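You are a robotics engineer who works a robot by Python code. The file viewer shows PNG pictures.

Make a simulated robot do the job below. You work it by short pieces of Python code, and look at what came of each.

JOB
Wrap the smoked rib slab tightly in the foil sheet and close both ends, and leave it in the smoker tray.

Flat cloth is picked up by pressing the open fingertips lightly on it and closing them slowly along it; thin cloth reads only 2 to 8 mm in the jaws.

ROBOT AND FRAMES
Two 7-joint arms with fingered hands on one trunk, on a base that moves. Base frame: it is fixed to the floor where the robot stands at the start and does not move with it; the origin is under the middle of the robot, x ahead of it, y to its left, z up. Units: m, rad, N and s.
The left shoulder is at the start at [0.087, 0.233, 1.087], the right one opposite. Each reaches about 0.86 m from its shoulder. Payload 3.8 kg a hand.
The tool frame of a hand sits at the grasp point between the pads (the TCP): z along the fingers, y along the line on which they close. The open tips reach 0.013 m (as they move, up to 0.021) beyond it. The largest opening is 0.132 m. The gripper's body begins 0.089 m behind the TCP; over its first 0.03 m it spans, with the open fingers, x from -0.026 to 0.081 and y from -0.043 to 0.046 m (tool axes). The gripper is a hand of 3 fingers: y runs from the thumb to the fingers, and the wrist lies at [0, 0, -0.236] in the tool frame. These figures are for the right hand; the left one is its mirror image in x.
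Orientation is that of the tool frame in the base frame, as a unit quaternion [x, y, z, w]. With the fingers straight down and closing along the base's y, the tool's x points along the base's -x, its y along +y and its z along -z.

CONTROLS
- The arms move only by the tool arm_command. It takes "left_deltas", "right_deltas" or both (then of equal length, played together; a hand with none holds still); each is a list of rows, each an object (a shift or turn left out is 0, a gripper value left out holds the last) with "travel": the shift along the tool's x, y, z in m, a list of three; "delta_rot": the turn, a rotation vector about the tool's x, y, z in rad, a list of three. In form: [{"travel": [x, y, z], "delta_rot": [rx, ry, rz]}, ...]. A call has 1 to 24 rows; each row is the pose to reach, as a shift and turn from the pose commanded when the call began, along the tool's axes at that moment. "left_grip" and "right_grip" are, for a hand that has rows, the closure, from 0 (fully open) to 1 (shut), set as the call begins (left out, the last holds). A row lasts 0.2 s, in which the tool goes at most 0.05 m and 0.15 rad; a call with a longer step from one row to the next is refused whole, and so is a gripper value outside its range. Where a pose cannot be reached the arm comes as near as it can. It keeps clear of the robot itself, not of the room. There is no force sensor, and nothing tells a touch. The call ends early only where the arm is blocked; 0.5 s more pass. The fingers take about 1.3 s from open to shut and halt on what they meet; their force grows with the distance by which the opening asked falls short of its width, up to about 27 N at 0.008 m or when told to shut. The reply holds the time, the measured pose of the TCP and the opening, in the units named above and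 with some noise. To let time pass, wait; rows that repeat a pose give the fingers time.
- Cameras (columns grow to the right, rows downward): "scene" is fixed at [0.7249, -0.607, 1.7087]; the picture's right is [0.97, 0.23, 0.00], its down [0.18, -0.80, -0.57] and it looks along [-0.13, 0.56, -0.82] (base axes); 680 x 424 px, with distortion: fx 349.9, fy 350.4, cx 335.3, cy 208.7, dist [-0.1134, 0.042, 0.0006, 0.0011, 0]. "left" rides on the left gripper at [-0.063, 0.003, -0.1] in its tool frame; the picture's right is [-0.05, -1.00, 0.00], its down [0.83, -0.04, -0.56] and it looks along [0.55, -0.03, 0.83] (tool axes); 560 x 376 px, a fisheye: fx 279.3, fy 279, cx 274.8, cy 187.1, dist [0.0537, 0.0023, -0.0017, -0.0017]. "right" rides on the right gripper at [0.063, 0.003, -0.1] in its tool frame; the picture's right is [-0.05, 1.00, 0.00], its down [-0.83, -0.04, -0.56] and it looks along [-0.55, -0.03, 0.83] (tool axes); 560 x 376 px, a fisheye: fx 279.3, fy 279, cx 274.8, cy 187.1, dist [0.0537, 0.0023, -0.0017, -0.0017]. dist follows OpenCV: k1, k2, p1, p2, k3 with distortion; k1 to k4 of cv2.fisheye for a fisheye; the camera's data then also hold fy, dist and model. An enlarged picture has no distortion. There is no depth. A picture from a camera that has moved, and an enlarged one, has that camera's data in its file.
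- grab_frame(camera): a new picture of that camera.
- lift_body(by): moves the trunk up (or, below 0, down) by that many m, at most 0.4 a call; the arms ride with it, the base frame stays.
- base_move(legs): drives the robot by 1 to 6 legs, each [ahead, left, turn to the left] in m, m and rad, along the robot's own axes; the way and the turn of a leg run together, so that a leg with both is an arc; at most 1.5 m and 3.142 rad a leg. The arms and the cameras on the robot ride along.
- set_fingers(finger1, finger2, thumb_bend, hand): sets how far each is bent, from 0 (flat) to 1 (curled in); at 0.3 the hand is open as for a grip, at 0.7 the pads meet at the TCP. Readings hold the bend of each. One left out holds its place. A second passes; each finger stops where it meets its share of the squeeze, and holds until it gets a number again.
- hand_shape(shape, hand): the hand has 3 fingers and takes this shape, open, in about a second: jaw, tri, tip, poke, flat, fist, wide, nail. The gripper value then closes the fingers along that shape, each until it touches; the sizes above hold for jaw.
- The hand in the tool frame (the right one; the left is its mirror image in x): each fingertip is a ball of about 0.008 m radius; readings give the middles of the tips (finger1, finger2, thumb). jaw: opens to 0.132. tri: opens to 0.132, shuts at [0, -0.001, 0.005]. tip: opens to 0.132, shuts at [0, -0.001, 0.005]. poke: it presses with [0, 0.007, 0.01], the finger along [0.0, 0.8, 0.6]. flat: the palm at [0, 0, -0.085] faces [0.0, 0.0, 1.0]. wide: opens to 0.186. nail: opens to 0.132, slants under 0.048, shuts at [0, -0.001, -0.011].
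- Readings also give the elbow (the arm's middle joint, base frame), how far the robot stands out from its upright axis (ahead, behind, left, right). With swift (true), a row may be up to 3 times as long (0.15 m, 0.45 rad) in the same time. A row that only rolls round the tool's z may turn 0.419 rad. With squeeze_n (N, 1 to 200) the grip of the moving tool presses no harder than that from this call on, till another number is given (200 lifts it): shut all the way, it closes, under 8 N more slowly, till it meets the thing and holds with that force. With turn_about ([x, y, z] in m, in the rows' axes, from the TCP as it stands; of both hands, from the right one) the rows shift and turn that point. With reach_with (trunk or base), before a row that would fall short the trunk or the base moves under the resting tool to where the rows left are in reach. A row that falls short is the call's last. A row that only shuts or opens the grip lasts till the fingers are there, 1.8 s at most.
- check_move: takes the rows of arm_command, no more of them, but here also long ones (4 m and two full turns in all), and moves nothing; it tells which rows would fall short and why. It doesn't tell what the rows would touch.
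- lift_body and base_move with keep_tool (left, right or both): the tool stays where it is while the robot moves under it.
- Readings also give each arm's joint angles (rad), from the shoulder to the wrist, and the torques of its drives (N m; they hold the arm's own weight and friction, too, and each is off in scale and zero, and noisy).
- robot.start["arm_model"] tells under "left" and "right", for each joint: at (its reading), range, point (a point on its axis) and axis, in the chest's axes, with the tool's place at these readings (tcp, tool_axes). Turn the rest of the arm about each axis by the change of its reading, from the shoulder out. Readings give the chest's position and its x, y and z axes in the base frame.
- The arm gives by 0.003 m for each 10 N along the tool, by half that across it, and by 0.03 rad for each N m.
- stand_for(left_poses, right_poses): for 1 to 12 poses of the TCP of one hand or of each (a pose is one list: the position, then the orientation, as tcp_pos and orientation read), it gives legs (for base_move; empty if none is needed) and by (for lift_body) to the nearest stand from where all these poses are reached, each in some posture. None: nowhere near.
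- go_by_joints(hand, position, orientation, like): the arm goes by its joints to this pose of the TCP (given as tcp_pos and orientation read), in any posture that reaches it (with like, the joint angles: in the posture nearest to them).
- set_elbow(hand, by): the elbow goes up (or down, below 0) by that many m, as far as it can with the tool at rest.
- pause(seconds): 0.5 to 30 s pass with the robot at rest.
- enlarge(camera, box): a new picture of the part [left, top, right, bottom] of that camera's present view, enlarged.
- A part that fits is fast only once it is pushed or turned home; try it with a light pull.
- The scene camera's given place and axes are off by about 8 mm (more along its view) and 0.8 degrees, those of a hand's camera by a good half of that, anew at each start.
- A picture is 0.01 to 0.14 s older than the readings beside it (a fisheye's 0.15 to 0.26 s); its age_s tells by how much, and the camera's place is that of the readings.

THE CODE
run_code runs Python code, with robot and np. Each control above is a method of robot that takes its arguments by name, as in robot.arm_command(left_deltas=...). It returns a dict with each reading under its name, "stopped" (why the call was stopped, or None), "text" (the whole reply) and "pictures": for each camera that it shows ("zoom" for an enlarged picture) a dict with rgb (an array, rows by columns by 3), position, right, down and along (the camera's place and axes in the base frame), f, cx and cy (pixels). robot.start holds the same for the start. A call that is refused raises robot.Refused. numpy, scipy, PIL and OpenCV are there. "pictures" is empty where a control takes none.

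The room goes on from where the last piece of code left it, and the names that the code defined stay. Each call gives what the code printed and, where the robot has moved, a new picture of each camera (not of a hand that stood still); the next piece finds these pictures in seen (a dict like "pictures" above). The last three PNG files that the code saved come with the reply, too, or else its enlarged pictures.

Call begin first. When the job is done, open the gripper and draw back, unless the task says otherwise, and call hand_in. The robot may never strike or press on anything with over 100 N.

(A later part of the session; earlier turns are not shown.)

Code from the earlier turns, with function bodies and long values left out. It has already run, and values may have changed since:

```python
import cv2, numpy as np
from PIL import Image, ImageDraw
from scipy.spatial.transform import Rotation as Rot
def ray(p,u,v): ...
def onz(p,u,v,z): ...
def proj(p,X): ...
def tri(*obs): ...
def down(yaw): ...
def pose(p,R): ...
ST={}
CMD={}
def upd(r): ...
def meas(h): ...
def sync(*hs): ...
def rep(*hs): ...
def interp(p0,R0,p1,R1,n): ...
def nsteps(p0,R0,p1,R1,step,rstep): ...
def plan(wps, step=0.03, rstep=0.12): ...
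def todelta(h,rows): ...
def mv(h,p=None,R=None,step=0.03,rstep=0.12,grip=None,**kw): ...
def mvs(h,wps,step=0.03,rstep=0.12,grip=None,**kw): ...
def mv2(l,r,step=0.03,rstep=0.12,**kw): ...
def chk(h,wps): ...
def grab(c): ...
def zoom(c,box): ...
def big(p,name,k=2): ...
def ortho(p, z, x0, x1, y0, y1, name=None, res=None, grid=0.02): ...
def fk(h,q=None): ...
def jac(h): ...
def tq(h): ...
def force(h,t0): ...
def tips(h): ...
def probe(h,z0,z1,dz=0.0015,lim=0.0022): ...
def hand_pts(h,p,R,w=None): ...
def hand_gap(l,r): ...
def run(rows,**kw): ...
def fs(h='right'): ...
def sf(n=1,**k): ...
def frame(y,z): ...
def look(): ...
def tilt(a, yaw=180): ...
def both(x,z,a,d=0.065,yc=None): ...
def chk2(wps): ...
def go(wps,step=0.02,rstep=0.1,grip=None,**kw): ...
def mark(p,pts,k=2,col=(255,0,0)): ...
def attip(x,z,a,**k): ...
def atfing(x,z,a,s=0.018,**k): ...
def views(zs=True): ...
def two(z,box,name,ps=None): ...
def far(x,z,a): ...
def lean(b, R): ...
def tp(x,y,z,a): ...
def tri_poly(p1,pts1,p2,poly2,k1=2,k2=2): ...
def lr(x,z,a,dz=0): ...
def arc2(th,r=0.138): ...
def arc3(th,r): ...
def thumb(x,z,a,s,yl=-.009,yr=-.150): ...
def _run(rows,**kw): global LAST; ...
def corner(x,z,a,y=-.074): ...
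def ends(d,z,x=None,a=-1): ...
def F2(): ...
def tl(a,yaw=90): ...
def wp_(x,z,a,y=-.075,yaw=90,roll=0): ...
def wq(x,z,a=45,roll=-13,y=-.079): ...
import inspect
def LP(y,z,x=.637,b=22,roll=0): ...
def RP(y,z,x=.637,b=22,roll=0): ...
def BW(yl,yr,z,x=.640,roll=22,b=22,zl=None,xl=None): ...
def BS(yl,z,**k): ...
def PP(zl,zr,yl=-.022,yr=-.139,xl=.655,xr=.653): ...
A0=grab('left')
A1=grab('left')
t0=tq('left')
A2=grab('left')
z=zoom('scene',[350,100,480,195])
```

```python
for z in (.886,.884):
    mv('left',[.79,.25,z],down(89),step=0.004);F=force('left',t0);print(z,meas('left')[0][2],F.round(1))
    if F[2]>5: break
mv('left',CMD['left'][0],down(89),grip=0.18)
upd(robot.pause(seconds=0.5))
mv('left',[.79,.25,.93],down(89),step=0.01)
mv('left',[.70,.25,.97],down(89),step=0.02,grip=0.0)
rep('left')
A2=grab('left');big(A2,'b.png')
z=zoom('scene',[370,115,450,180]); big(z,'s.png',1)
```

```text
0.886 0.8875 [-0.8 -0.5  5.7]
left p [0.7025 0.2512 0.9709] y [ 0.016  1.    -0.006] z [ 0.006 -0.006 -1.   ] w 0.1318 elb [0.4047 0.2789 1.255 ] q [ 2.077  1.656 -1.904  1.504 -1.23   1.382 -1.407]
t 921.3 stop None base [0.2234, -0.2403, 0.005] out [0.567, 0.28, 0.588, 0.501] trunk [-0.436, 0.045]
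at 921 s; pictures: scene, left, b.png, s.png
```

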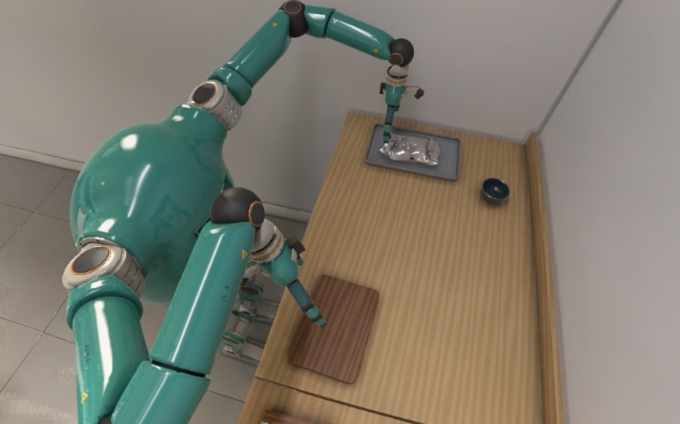

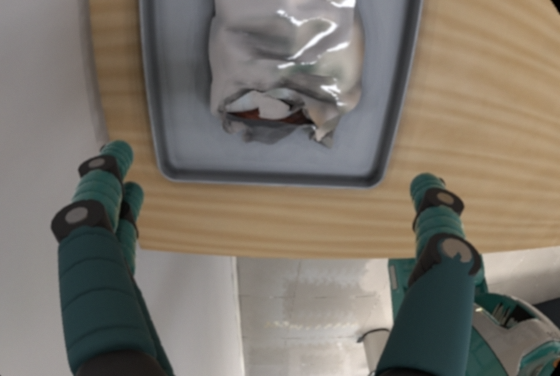

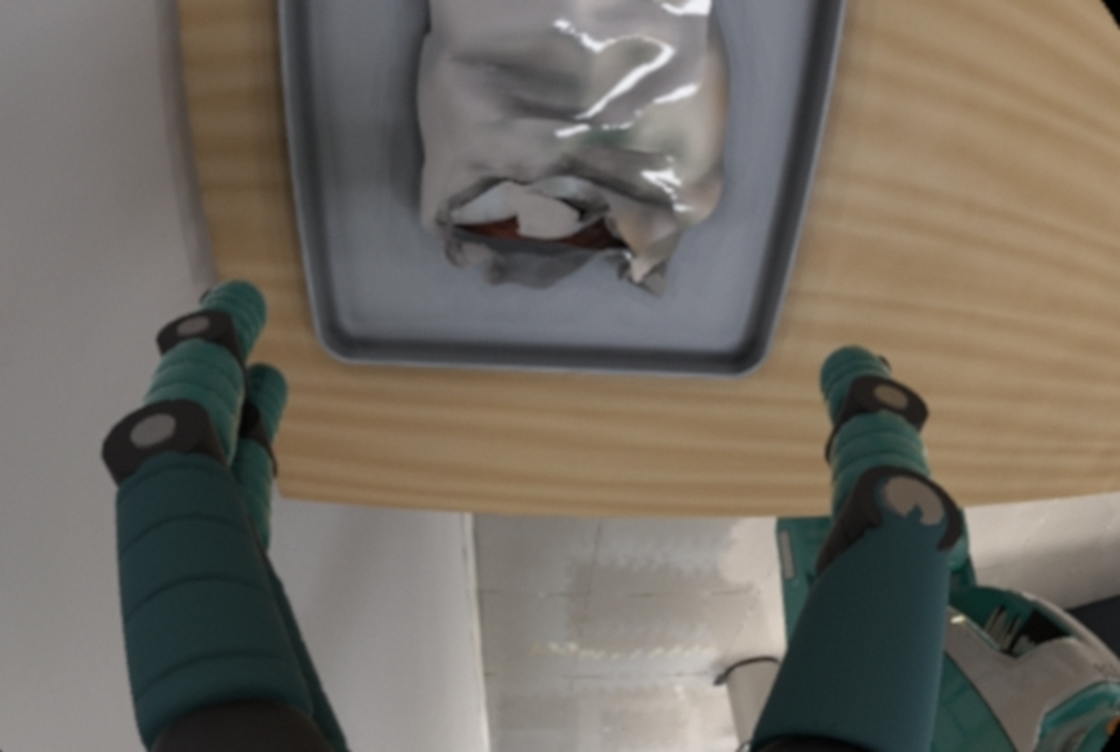

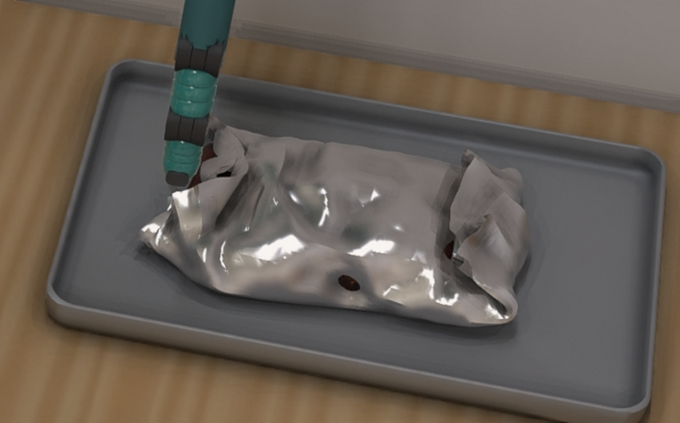

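```python
z2=zoom('left',[190,50,380,170]); big(z2,'c.png',1)
mv('left',[.68,.235,.96],tilt(15,89),step=0.02)
rep('left')
mv('left',[.66,.235,.95],tilt(30,89),step=0.02)
rep('left')
A3=grab('left');big(A3,'b.png')
z=zoom('scene',[370,115,450,180]); big(z,'s.png',1)
```

```text
left p [0.6816 0.2351 0.9589] y [0.016 1.    0.   ] z [ 0.266 -0.004 -0.964] w 0.1318 elb [0.3341 0.3009 1.2406] q [ 2.063  1.897 -1.885  1.878 -1.429  1.103 -1.23 ]
t 922.3 stop None base [0.2233, -0.2403, 0.005] out [0.511, 0.28, 0.613, 0.501] trunk [-0.436, 0.045]
left p [0.6624 0.2352 0.9504] y [0.014 1.    0.004] z [ 0.499 -0.004 -0.867] w 0.1318 elb [0.2621 0.3088 1.2303] q [ 2.002  2.114 -1.911  2.122 -1.676  0.815 -1.112]
t 923.4 stop None base [0.2233, -0.2403, 0.005] out [0.466, 0.28, 0.618, 0.501] trunk [-0.436, 0.045]
at 923 s; pictures: scene, left, c.png, b.png, s.png
```

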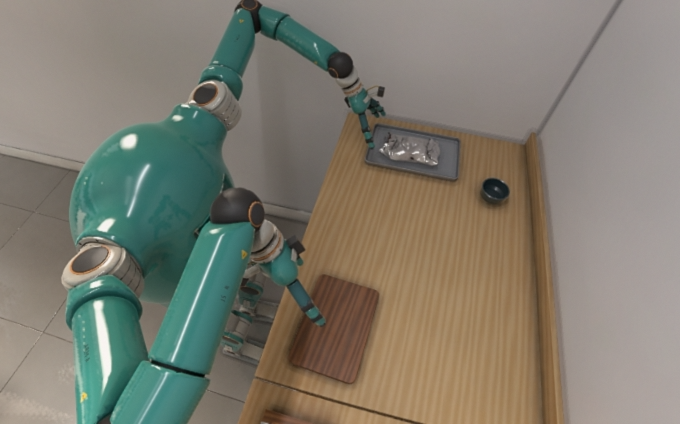

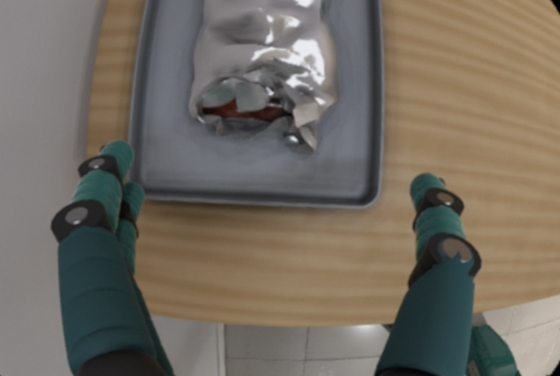

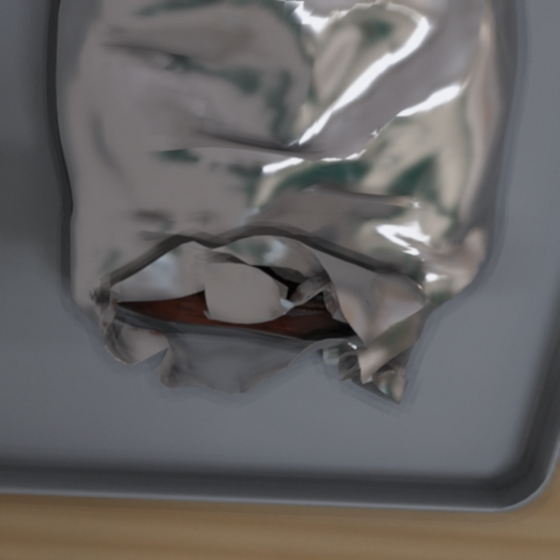

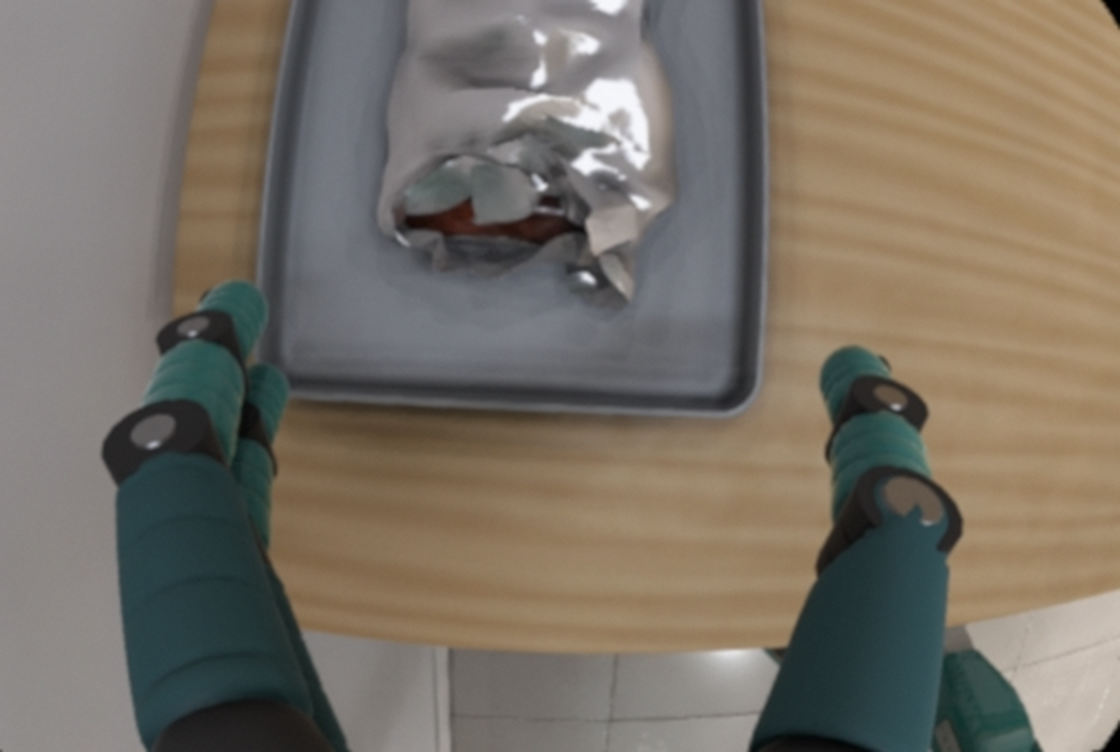

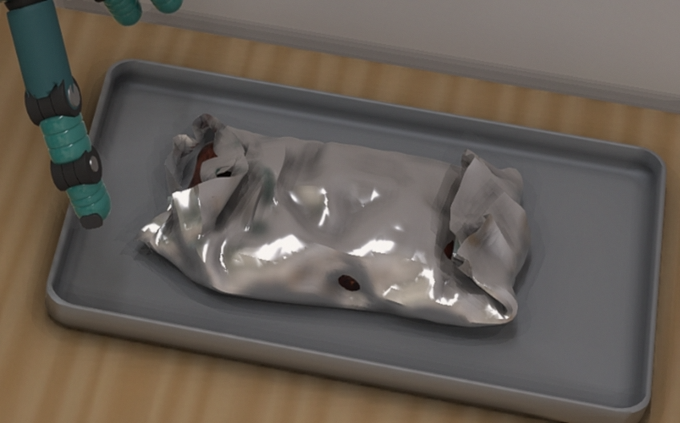

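```python
A3z=zoom('left',[170,40,360,170]); big(A3z,'c.png',1)
def SIDE(x,y,z,a=50,az=90,flip=False):
    # fingers pointing along azimuth az, tilted a from straight down; right camera underneath
    R=Rot.from_rotvec([0,0,np.radians(az)])*tilt(a,90)
    return (np.array([x,y,z]),R)
mv('left',[.78,.235,1.03],tilt(10,89),step=0.025)
chk('right',[([.62,-.15,1.05],SIDE(0,0,0,35,50)[1]),SIDE(.68,.08,.97,45,75),SIDE(.70,.12,.94,45,80)])
rep('left','right')
```

```text
err left [ 0.0042  0.0004 -0.0009] 0.002
every row is in reach
right fingertips at the last pose, as now bent (base frame): [[0.633, 0.127, 0.927], [0.636, 0.144, 0.943], [0.768, 0.111, 0.936]]
left p [0.7842 0.2354 1.0291] y [0.018 1.    0.002] z [ 0.173 -0.002 -0.985] w 0.1318 elb [0.4464 0.2542 1.2614] q [ 2.112  1.517 -1.813  1.295 -1.229  1.361 -1.435]
right p [ 0.6199 -0.3796  1.0899] y [-0.6    0.77  -0.217] z [ 0.34  -0.001 -0.941] w 0.1174 elb [ 0.5153 -0.6759  1.2641] q [ 2.025  1.227 -1.056  2.283  1.738 -1.682 -0.721]
t 925.0 stop None base [0.2234, -0.2404, 0.005] out [0.628, 0.28, 0.567, 0.501] trunk [-0.436, 0.045]
at 925 s; pictures: scene, left, c.png
```

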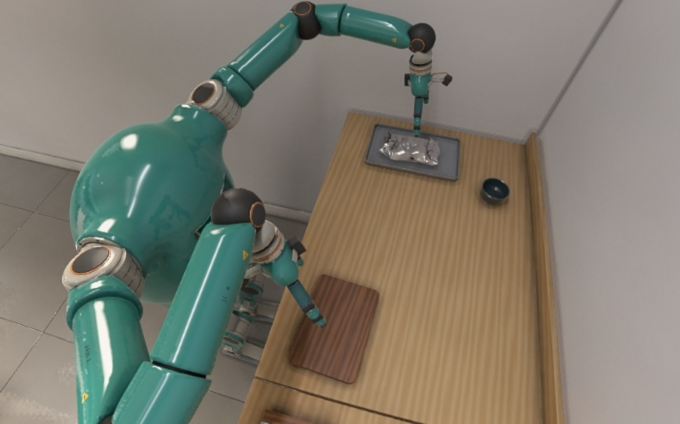

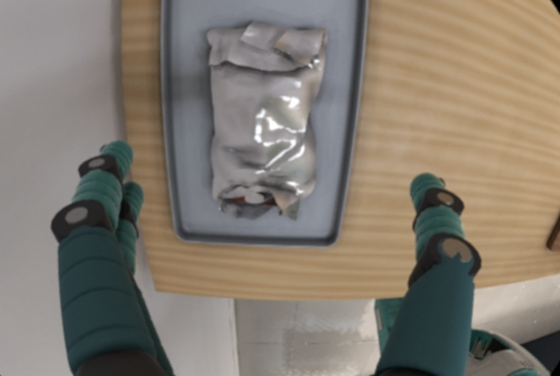

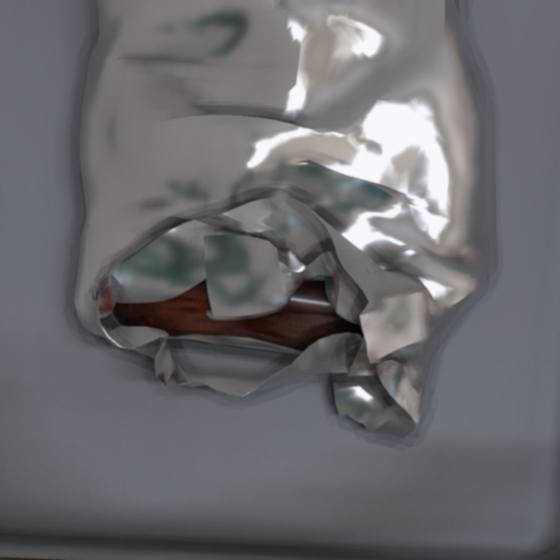

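```python
mvs('right',[([.62,-.15,1.05],SIDE(0,0,0,35,50)[1]),SIDE(.68,.08,.97,45,75),SIDE(.70,.14,.935,45,80)],step=0.03,grip=0.0)
rep('right')
L_,R_=views()
uv=proj(R_,np.array([[.72,.25,.885]]))[0];print(uv)
B1=zoom('right',[uv[0]-60,uv[1]-45,uv[0]+60,uv[1]+45]); Image.fromarray(B1['rgb'][::-1,::-1]).save('c.png')
```

```text
right p [0.6993 0.1397 0.9367] y [-0.985  0.175  0.001] z [ 0.123  0.694 -0.71 ] w 0.1312 elb [ 0.5555 -0.3005  1.1077] q [ 1.85  -0.12  -1.15   0.785  1.466 -0.81  -1.756]
t 929.4 stop None base [0.2233, -0.2403, 0.005] out [0.627, 0.28, 0.568, 0.321] trunk [-0.436, 0.045]
[276.7434 150.5141]
at 929 s; pictures: scene, right, a.png, b.png, c.png
```

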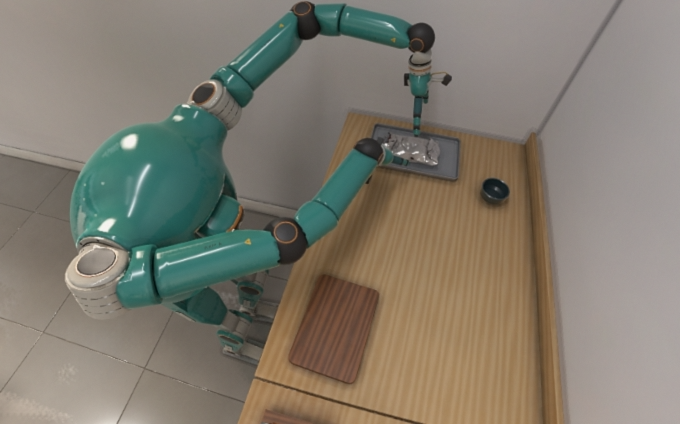

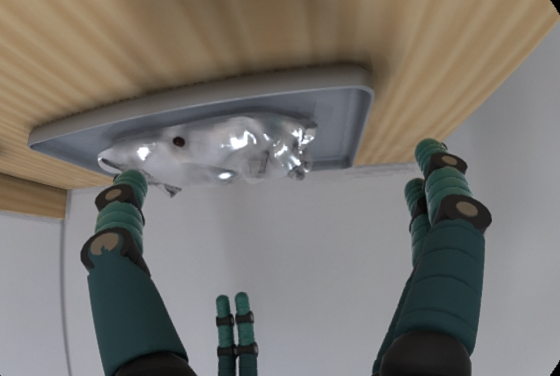

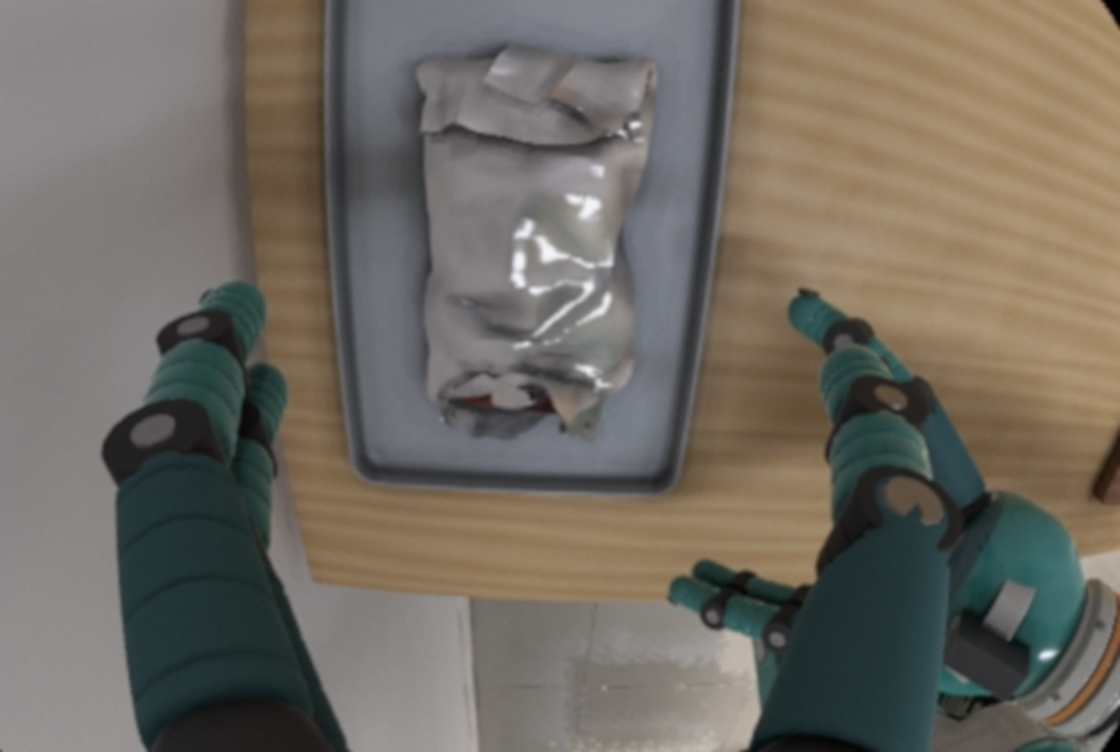

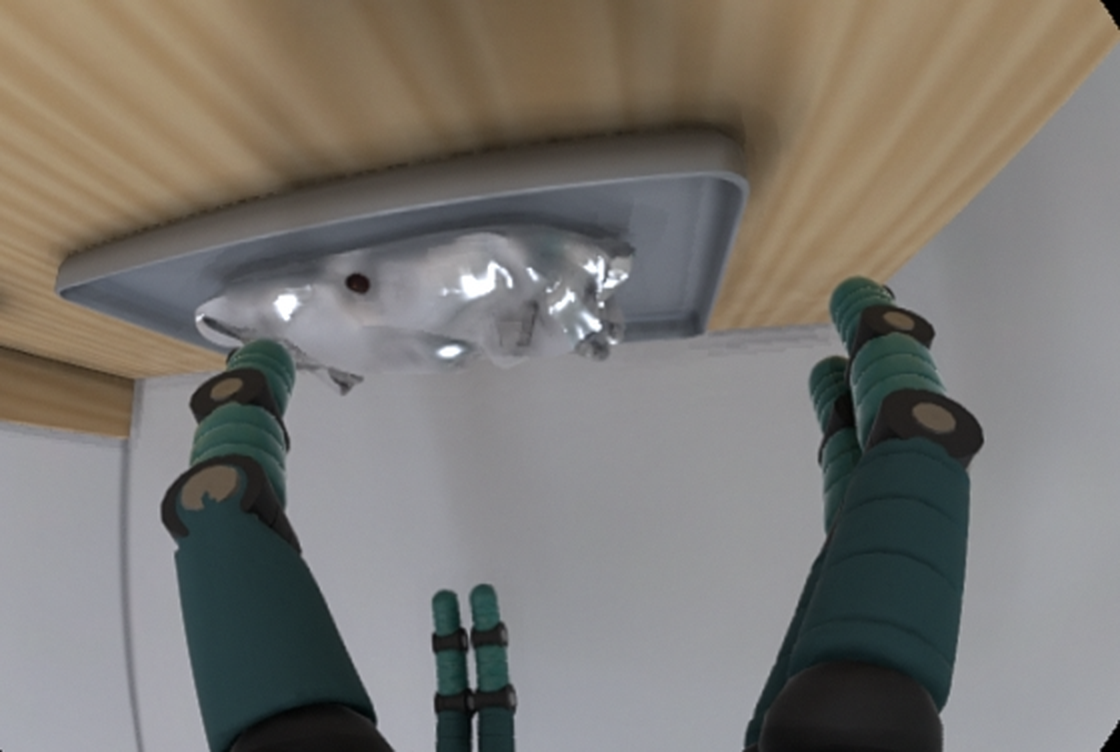

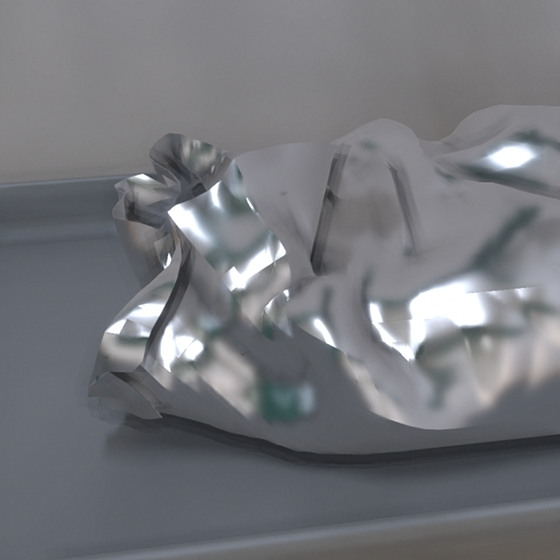

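```python
Lz=zoom('left',[180,10,350,230]);
two(0.89,(0.66,0.90,0.17,0.33),'a.png',ps=(Lz,A3))
chk('right',[SIDE(.66,.17,.945,45,55),SIDE(.65,.20,.94,45,40)])
mvs('right',[SIDE(.66,.17,.945,45,55),SIDE(.655,.20,.94,45,42)],step=0.02)
rep('right')
R_=grab('right');uv=proj(R_,np.array([[.72,.25,.885]]))[0];print(uv)
B2=zoom('right',[uv[0]-70,uv[1]-55,uv[0]+70,uv[1]+55]); Image.fromarray(B2['rgb'][::-1,::-1]).resize((900,900),Image.LANCZOS).save('c.png')
```

```text
right hand would fall short: row 2 (row 2: joint 2 at its end (1 is at the shoulder); short by 0.007 m and 0.052 rad; the last pose is in reach with the trunk moved by -0.05 m; with reach_with the robot looks for a place from which the rows are in reach)
right fingertips at the last pose, as now bent (base frame): [[0.598, 0.254, 0.927], [0.612, 0.265, 0.943], [0.7, 0.144, 0.936]]
STOPPED None ['right hand out of reach, approached as far as the arm can: row 6 (row 6: joint 2 at its end (1 is at the shoulder); short by 0.007 m and 0.052 rad)']
Traceback (most recent call last):
  File "code127", line 4, in <module>
    mvs('right',[SIDE(.66,.17,.945,45,55),SIDE(.655,.20,.94,45,42)],step=0.02)
    ~~~^^^^^^^^^^^^^^^^^^^^^^^^^^^^^^^^^^^^^^^^^^^^^^^^^^^^^^^^^^^^^^^^^^^^^^^
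  File "code6", line 41, in mvs
    return run(plan([{h:w} for w in wps],step,rstep),**kw)
  File "code16", line 22, in run
    if not ok: raise Exception('stopped')
               ^^^^^^^^^^^^^^^^^^^^^^^^^^
Exception: stopped
at 932 s; pictures: scene, right, a.png
```

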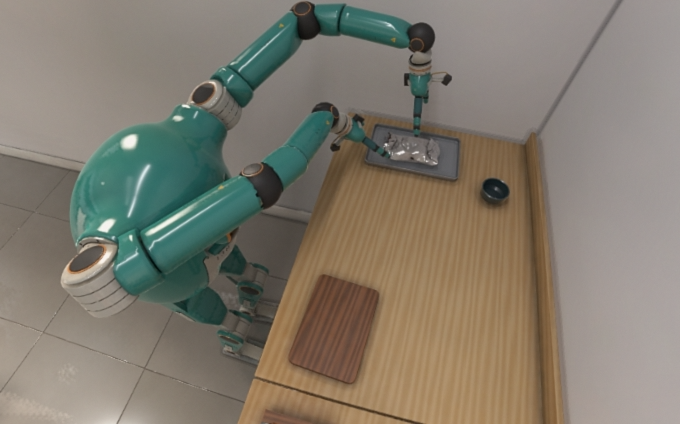

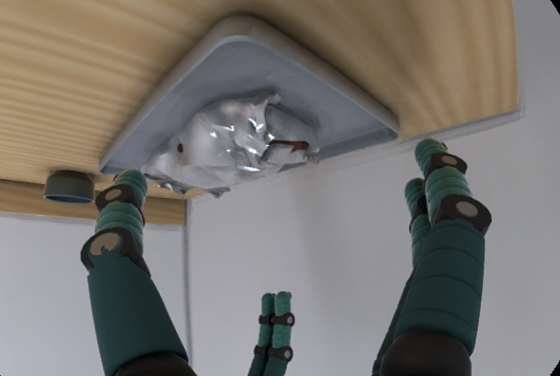

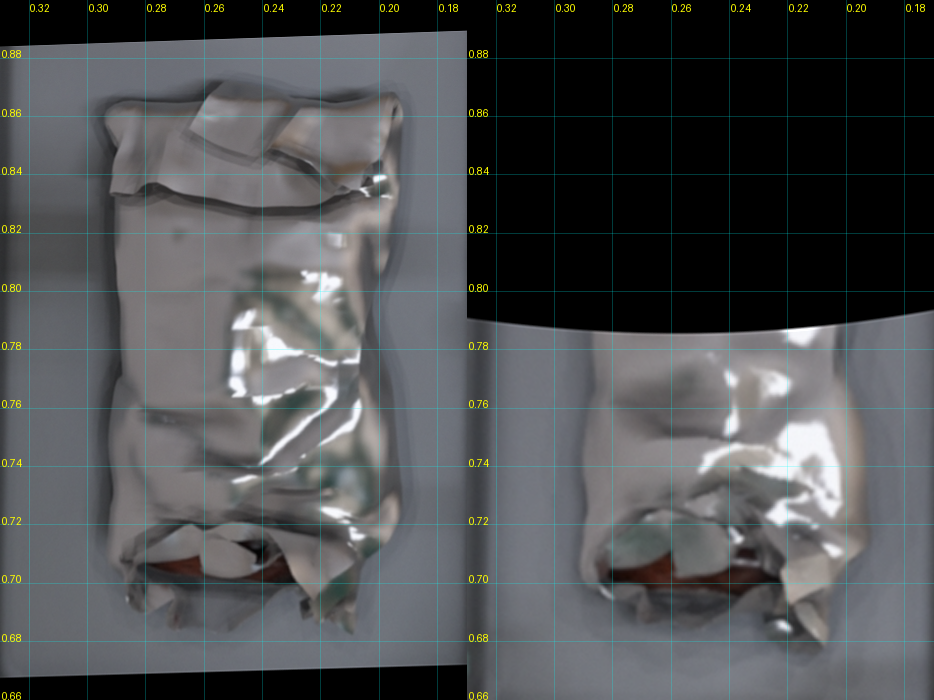

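```python
sync('right');rep('right')
R_=grab('right');uv=proj(R_,np.array([[.71,.25,.885]]))[0];print(uv)
B2=zoom('right',[uv[0]-60,uv[1]-50,uv[0]+60,uv[1]+50]); Image.fromarray(B2['rgb'][::-1,::-1]).resize((900,900),Image.LANCZOS).save('c.png')
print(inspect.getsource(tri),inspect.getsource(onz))
print(B2['rgb'].shape,B1['rgb'].shape,A3z['rgb'].shape)
```

```text
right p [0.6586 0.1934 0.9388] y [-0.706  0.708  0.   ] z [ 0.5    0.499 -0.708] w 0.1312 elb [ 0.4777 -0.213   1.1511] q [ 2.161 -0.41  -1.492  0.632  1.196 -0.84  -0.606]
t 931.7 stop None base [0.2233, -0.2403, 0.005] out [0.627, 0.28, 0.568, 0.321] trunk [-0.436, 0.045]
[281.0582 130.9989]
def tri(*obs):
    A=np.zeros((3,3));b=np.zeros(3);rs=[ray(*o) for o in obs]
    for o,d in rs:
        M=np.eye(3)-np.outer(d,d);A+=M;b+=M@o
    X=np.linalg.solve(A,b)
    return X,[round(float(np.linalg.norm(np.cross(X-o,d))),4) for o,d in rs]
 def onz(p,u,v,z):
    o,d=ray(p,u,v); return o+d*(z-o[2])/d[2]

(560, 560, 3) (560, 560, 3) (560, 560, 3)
at 932 s; pictures: c.png
```

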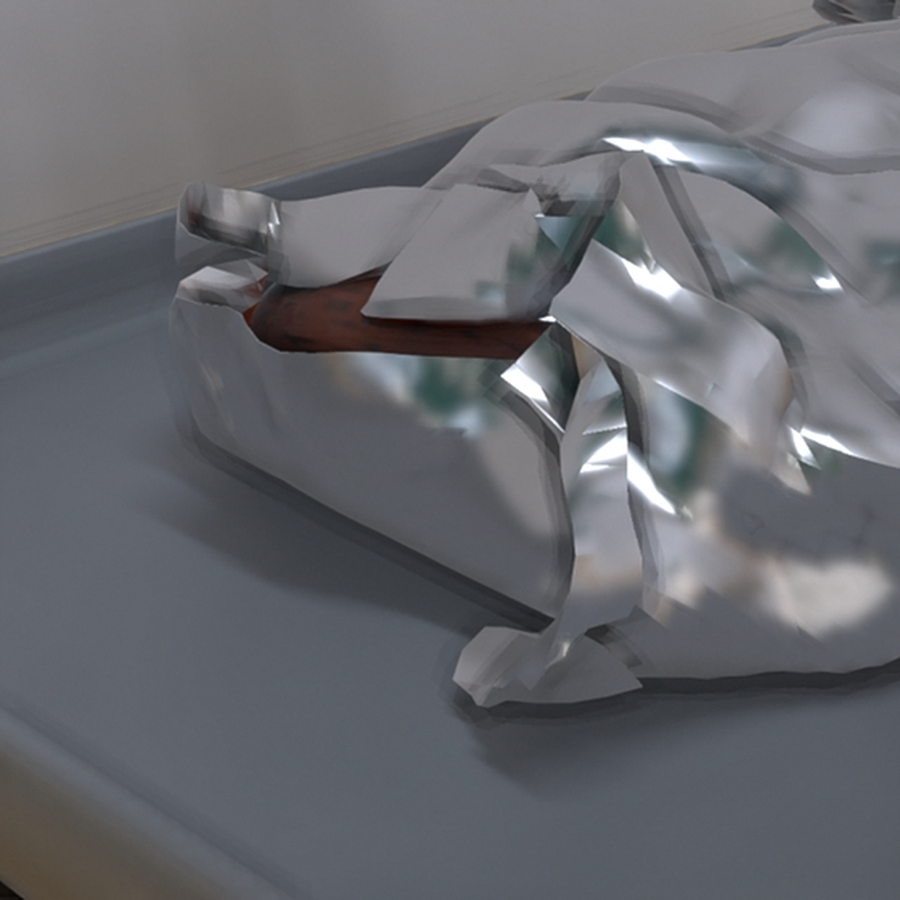

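```python
def fb(u,v,s=900): return (559-u*560/s,559-v*560/s)
for n,a_,b_ in [('red left',(112,312),(250,315)),('tongue corner',(211,316),(362,314)),('tongue top',(206,236),(455,185)),('flap corner',(165,380),(180,295)),('flap peak',(245,394),(275,350)),('flap right',(350,335),(555,320)),('ridge top',(280,188),(630,152)),('seam corner',(415,428),(475,700)),('outer corner',(368,362),(552,300))]:
    X,e=tri((A3z,*a_),(B2,*fb(*b_)));print(n,X.round(4),e)
for u,v in [(200,460),(380,545),(540,615)]:
    print(onz(B2,*fb(u,v),.867).round(4))
```

```text
red left [0.7047 0.2796 0.8915] [0.0029, 0.0029]
tongue corner [0.7021 0.2562 0.8975] [0.0014, 0.0014]
tongue top [0.7169 0.2566 0.9074] [0.0012, 0.0012]
flap corner [0.6868 0.2657 0.902 ] [0.0016, 0.0016]
flap peak [0.684  0.2478 0.9013] [0.0012, 0.0012]
flap right [0.697  0.2247 0.9054] [0.0009, 0.0009]
ridge top [0.7263 0.2406 0.9113] [0.0014, 0.0014]
seam corner [0.675  0.2091 0.8858] [0.0033, 0.0033]
outer corner [0.691  0.2205 0.9097] [0.0015, 0.0015]
[0.7133 0.2969 0.867 ]
[0.7113 0.2632 0.867 ]
[0.7106 0.2392 0.867 ]
at 932 s; pictures: none, as the robot has not moved
```

```python
mvs('right',[SIDE(.69,.12,.96,45,70),SIDE(.74,.08,.95,45,85)],step=0.025)
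p,R=meas('left');TL=R.inv().apply(tips('left')-p);print(TL.round(4))
FT=TL[:2].mean(0)
def FP(x,z,y=.249,a=18,yaw=180,ft=None):
    R=Rot.from_rotvec([0,0,np.radians(yaw-180)])*tilt(a,180);return (np.array([x,y,z])-R.apply(FT if ft is None else ft),R)
r=chk('left',[([.76,.24,1.03],tilt(14,135)),FP(.668,.97),FP(.668,.895),FP(.71,.882)])
for w in [([.77,.24,1.03],tilt(12,115)),([.76,.24,1.02],tilt(14,145)),FP(.668,.97)]:
    mv('left',*w,step=0.025);print(np.round(ST['left_elbow'],3))
    if ST['left_elbow'][1]>.31: break
rep('left','right');print(tips('left'))
L_,R_=views()
```

```text
[[-0.0119  0.0741  0.0051]
 [ 0.0119  0.0735  0.0053]
 [-0.0007 -0.0744  0.0041]]
every row is in reach
left fingertips at the last pose, as now bent (base frame): [[0.712, 0.26, 0.881], [0.712, 0.236, 0.881], [0.853, 0.248, 0.928]]
[0.422 0.266 1.263]
[0.408 0.275 1.262]
[0.372 0.289 1.249]
left p [0.7398 0.2478 0.9978] y [-0.952  0.002 -0.306] z [ 0.306  0.001 -0.952] w 0.1318 elb [0.3718 0.2892 1.2494] q [ 2.066  1.765 -1.829  1.644 -1.353  1.138  0.257]
right p [0.7384 0.0801 0.952 ] y [-0.996  0.091 -0.002] z [ 0.066  0.705 -0.706] w 0.1312 elb [ 0.5816 -0.3507  1.1244] q [ 1.848  0.068 -1.225  0.871  1.74  -0.819 -1.993]
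t 937.9 stop None base [0.2233, -0.2403, 0.005] out [0.604, 0.28, 0.599, 0.316] trunk [-0.436, 0.045]
[[0.6708 0.2598 0.9703]
 [0.6714 0.236  0.9702]
 [0.8119 0.2484 1.0167]]
at 938 s; pictures: scene, right, left, a.png, b.png
```

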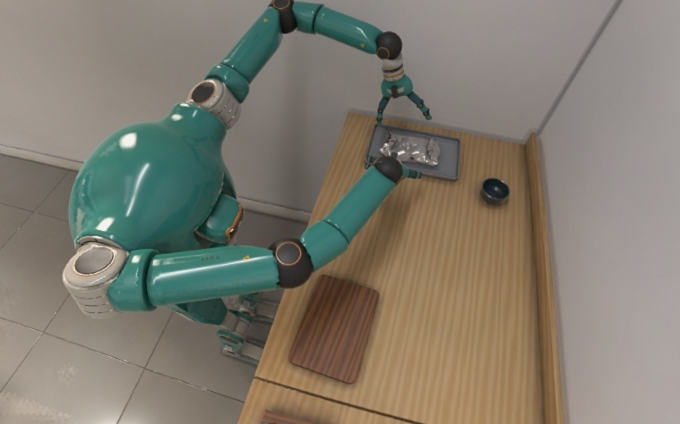

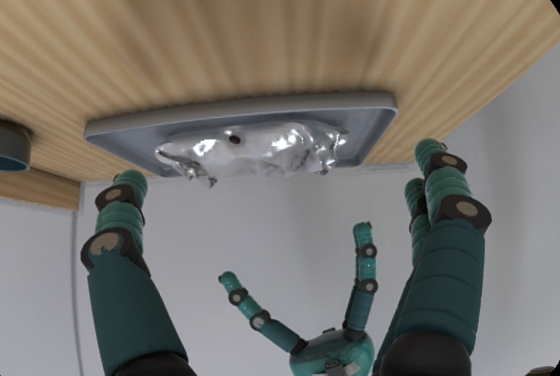

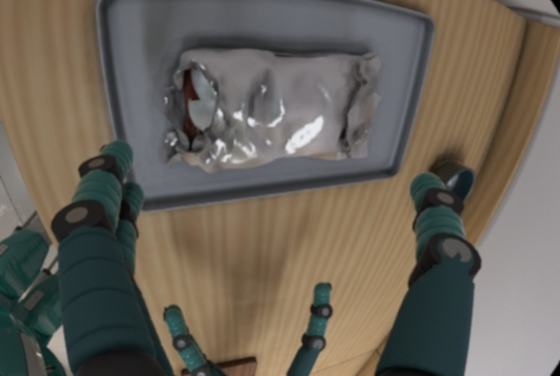

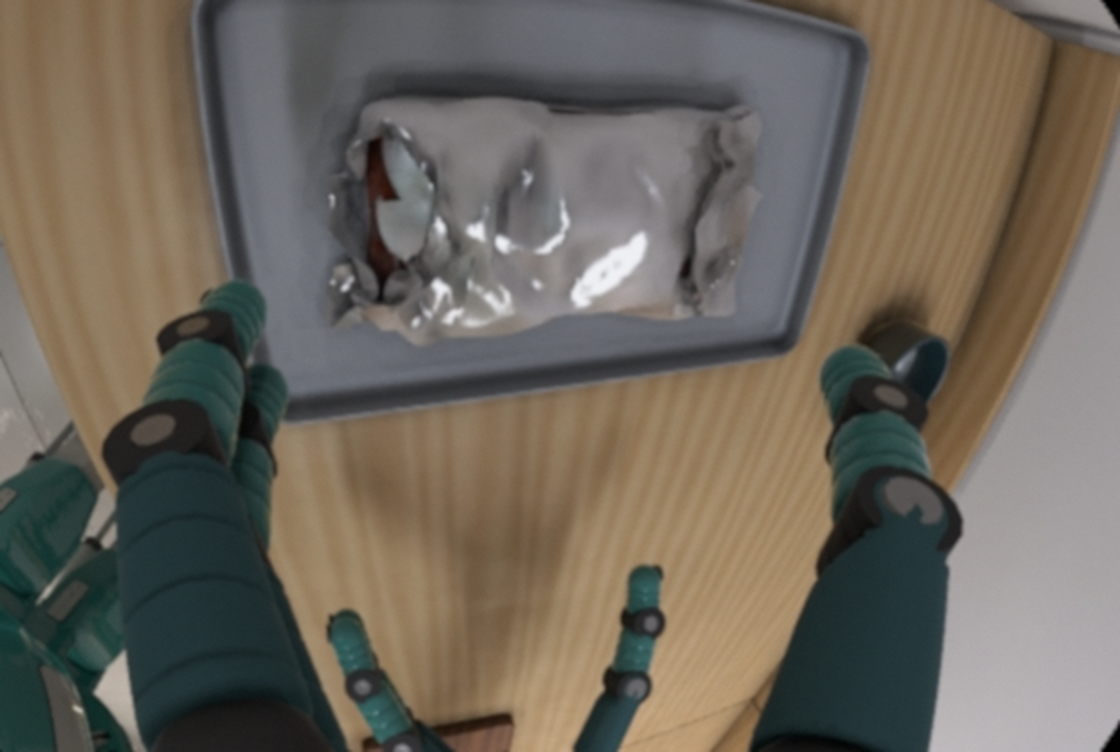

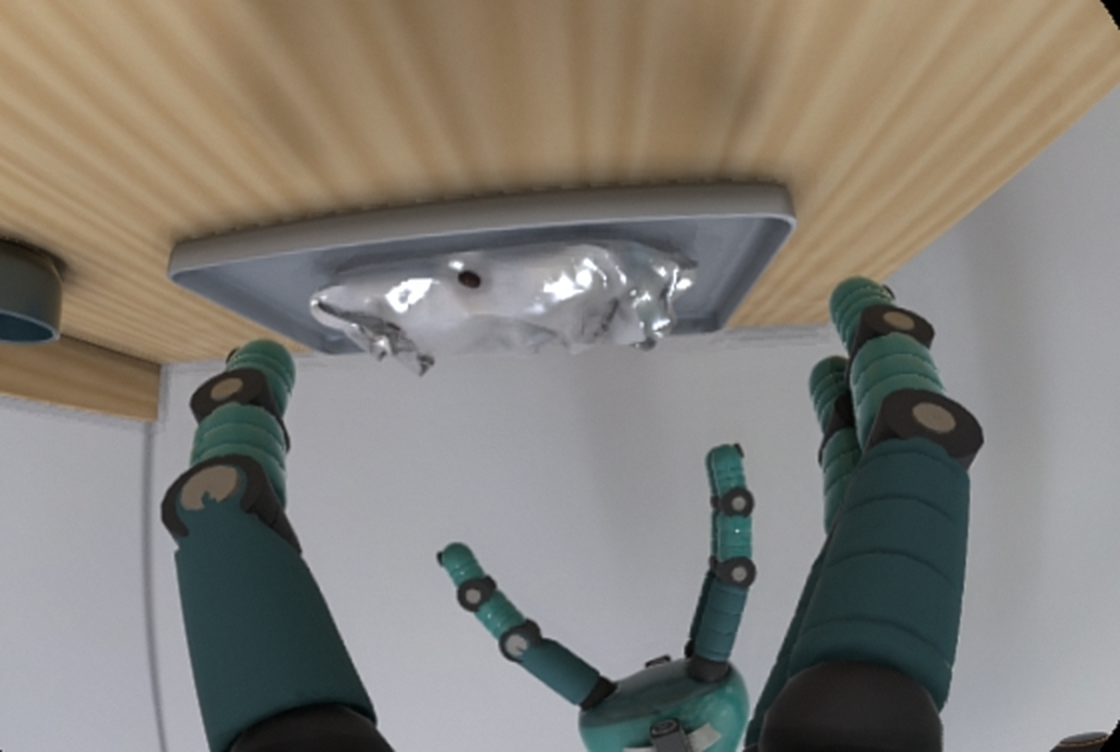

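```python
mv('left',*FP(.666,.92),step=0.015)
mv('left',*FP(.668,.883),step=0.008)
print(tips('left'))
def sidez(name=None):
    q=zoom('right',[140,90,370,200])
    if name: Image.fromarray(q['rgb'][::-1,::-1][150:420]).resize((1120,540),Image.LANCZOS).save(name)
    return q
S0=sidez('a.png')
t0=tq('left')
for x in (.678,.686,.691,.696,.700):
    mv('left',*FP(x,.882),step=0.004);print(x,force('left',t0).round(1),tips('left')[:2].mean(0).round(4))
S1=sidez('b.png')
L_=grab('left');big(L_,'c.png')
```

```text
err left [ 0.0052 -0.0008  0.0007] 0.008
[[0.6699 0.2601 0.8824]
 [0.6704 0.2363 0.8825]
 [0.8109 0.2483 0.9291]]
0.678 [ 0.6  0.4 -0.3] [0.6793 0.2474 0.881 ]
0.686 [-0.   0.1 -0.2] [0.6884 0.249  0.8816]
0.691 [ 0.3  0.1 -1.4] [0.693  0.2481 0.8824]
0.696 [-0.6 -0.2 -0.6] [0.6991 0.2478 0.8817]
0.7 [-0.8 -0.2 -0.7] [0.7002 0.2486 0.8824]
at 945 s; pictures: scene, left, a.png, b.png, c.png
```

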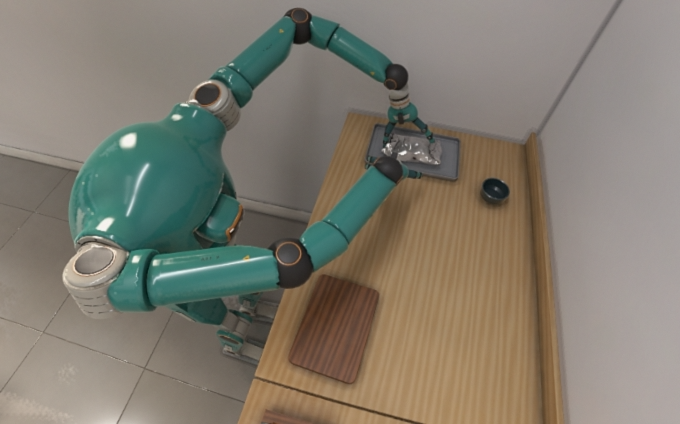

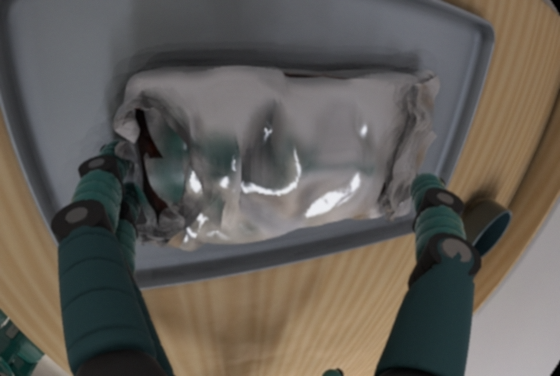

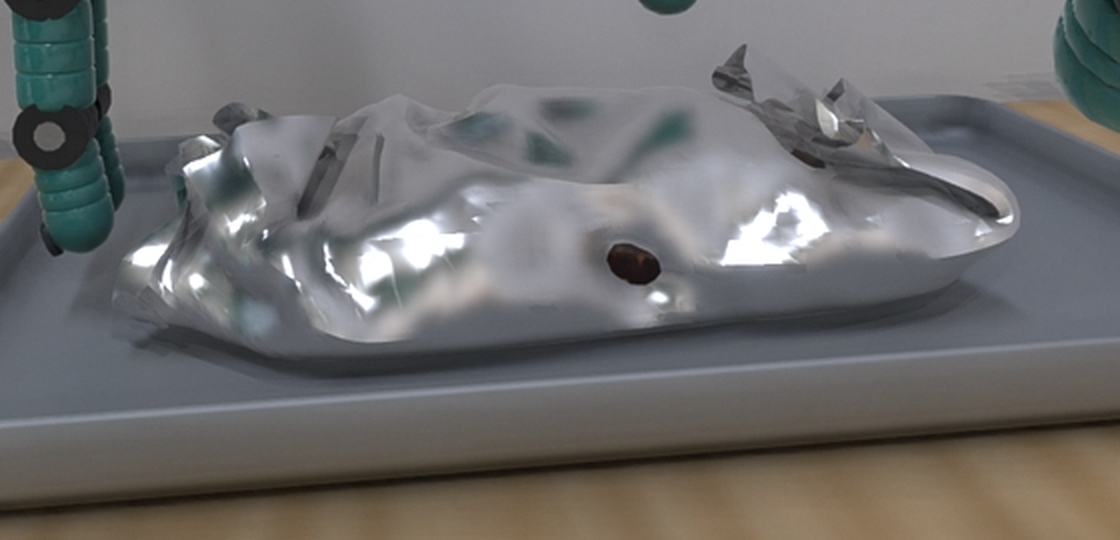

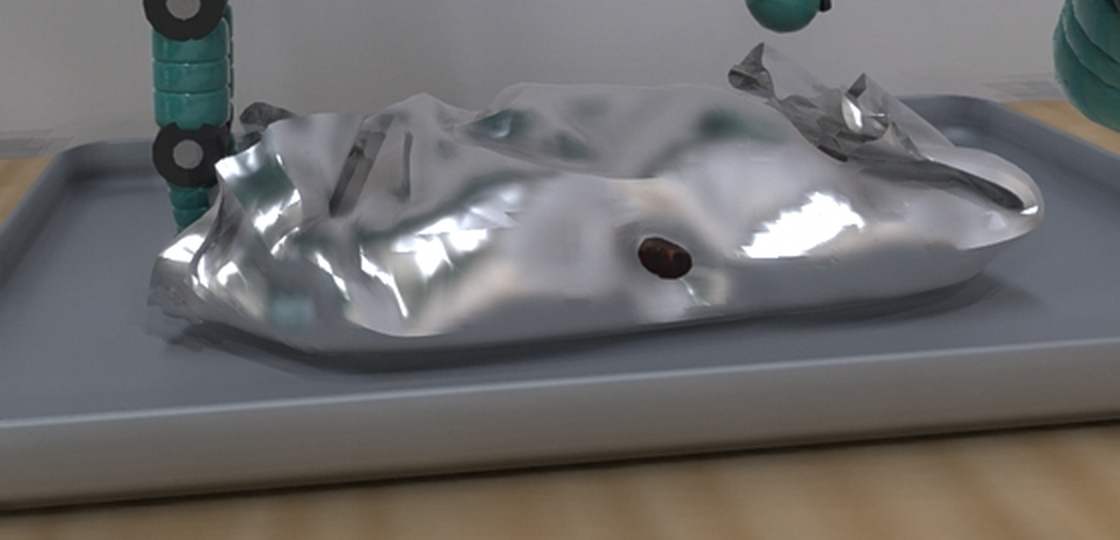

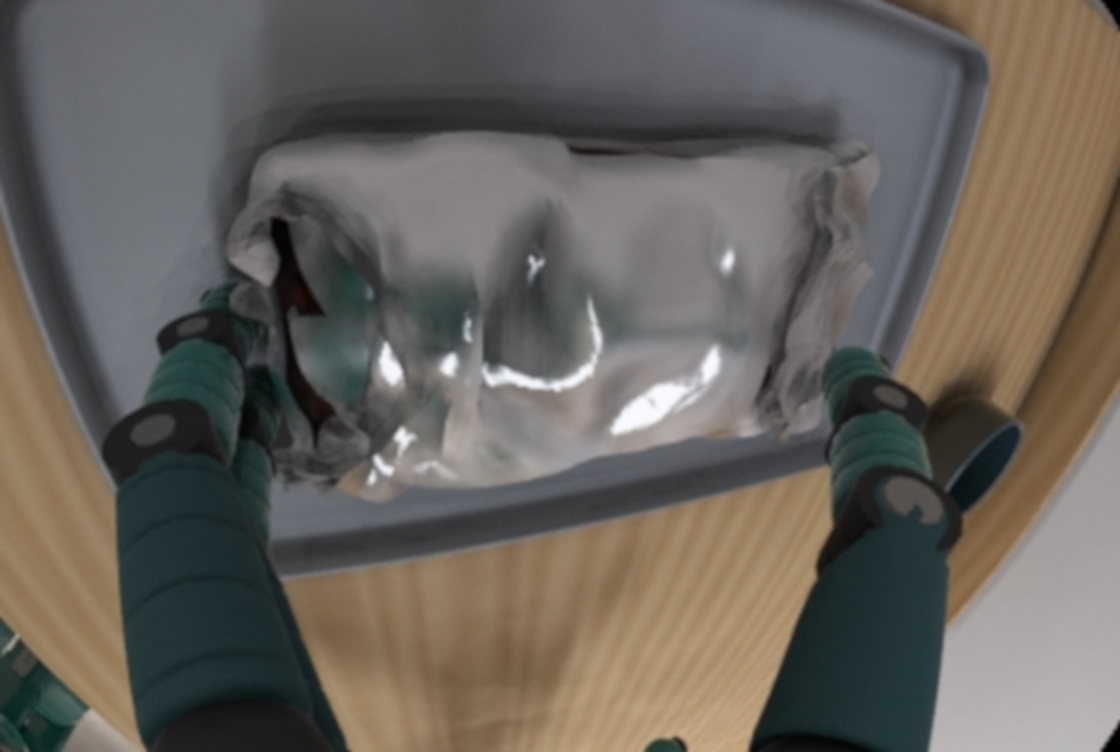

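```python
mv('left',*FP(.685,.883),step=0.006)
mv('left',*FP(.675,.93),step=0.01)
mv('left',*FP(.70,.98),step=0.02)
am=robot.start['arm_model']
print({k:(v if not isinstance(v,(list,dict)) else '...') for k,v in am['left'].items()} if isinstance(am['left'],dict) else type(am['left']))
print(am['right'])
print({k:v for k,v in ST.items() if 'chest' in k})
def PS(p,R): return [float(x) for x in list(p)+list(R.as_quat())]
for a_,az in ((45,70),(35,60),(45,50)):
    r=robot.stand_for(left_poses=[PS([.80,.249,.884],down(90)),PS([.80,.249,.95],down(90))],right_poses=[PS(*SIDE(.68,.25,.886,a_,az)),PS(*SIDE(.72,.25,.91,a_,az))])
    print(r['text'] if isinstance(r,dict) and 'text' in r else r)
print(onz(A2,368,352,0.0), onz(A2,368,335,0.3))
```

```text
{'at': '...', 'range': '...', 'point': '...', 'axis': '...', 'slides': '...', 'tcp': '...', 'tool_axes': '...'}
{'at': [2.03069, 1.18962, -0.78714, 1.9881, 2.02109, -2.00992, -0.15865], 'range': [[-1.15192, 2.96706], [-0.40143, 2.56563], [-2.56563, 2.56563], [0.03491, 2.51327], [-2.86234, 2.86234], [-2.00713, 2.00713], [-3.00197, 3.00197]], 'point': [[0.02, -0.1739, 0.0], [0.0383, -0.2342, 0.0281], [0.0929, -0.298, 0.0762], [0.2256, -0.4266, 0.2091], [0.2368, -0.3511, 0.2733], [0.2238, -0.1702, 0.3631], [0.2487, -0.1702, 0.314]], 'axis': [[0.0, -0.9553, 0.2955], [0.4438, -0.2648, -0.8561], [0.5644, -0.6595, 0.4965], [-0.8057, -0.309, 0.5053], [-0.0644, 0.8938, 0.4439], [0.8808, -0.1582, 0.4463], [0.452, -0.0002, -0.892]], 'slides': [False, False, False, False, False, False, False], 'tcp': [0.3306, -0.1702, 0.1523], 'tool_axes': [[-0.892, 0.0002, -0.452], [0.0003, 1.0, -0.0001], [0.452, -0.0002, -0.892]]}
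{'chest position': [0.2379, -0.2409, 1.1447], 'chest axes': [[0.9549, 0.0037, -0.297], [-0.0038, 1.0, 0.0], [0.297, 0.0011, 0.9549]]}
legs: [[0.15, 0.15, 0.0]]
by: 0.0
legs: [[0.15, 0.15, 0.0]]
by: -0.1
legs: [[0.15, 0.15, 0.0]]
by: 0.0
[-1.8291 -0.7471  0.    ] [-0.8249 -0.3837  0.3   ]
at 949 s; pictures: scene, left
```

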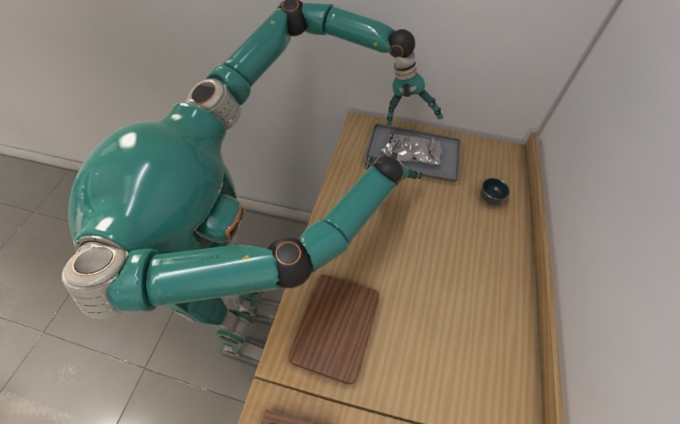

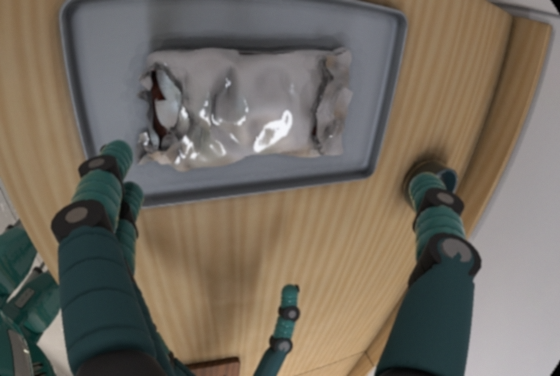

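```python
upd(robot.base_move(legs=[[0,0,0.22]],keep_tool='both'));rep('left','right')
upd(robot.base_move(legs=[[0.05,0.03,0]],keep_tool='both'));rep('left','right')
if ST['left_elbow'][1]<0.32:
    upd(robot.base_move(legs=[[0,0,0.22]],keep_tool='both'));rep('left','right')
sync('left','right')
```

```text
left p [0.7691 0.2506 1.0071] y [-0.952 -0.005 -0.307] z [ 0.307 -0.002 -0.952] w 0.1318 elb [0.3988 0.2614 1.2529] q [ 2.012  1.274 -1.733  1.257 -1.244  1.155  0.133]
right p [0.7366 0.0815 0.9513] y [-0.997  0.082 -0.006] z [ 0.062  0.708 -0.703] w 0.1312 elb [ 0.644  -0.3771  1.1305] q [ 1.773  0.422 -1.297  1.237  1.593 -0.74  -1.688]
t 951.0 stop None base [0.2211, -0.2431, 0.224] out [0.728, 0.28, 0.523, 0.311] trunk [-0.441, 0.04]
left p [0.7658 0.2504 1.0072] y [-0.952 -0.005 -0.307] z [ 0.307 -0.002 -0.952] w 0.1318 elb [0.4049 0.3161 1.2626] q [ 2.061  1.391 -1.744  1.569 -1.333  1.133  0.347]
right p [0.7348 0.0815 0.9507] y [-0.997  0.081 -0.003] z [ 0.06   0.708 -0.703] w 0.1312 elb [ 0.6943 -0.3815  1.1427] q [ 1.756  0.578 -1.335  1.567  1.426 -0.712 -1.424]
t 953.1 stop None base [0.2624, -0.2015, 0.224] out [0.679, 0.28, 0.549, 0.334] trunk [-0.441, 0.04]
left p [0.768  0.25   1.0078] y [-0.951 -0.004 -0.309] z [ 0.309 -0.001 -0.951] w 0.1318 elb [0.3975 0.2841 1.2534] q [ 2.065  1.018 -1.688  1.297 -1.267  1.15   0.23 ]
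right p [0.7353 0.0811 0.9512] y [-0.997  0.081 -0.006] z [ 0.062  0.71  -0.701] w 0.1312 elb [ 0.7417 -0.383   1.1526] q [ 1.686  0.885 -1.333  1.817  1.257 -0.709 -1.176]
t 955.6 stop None base [0.2593, -0.2015, 0.44] out [0.731, 0.28, 0.458, 0.434] trunk [-0.44, 0.041]
at 956 s; pictures: scene, right, left
```

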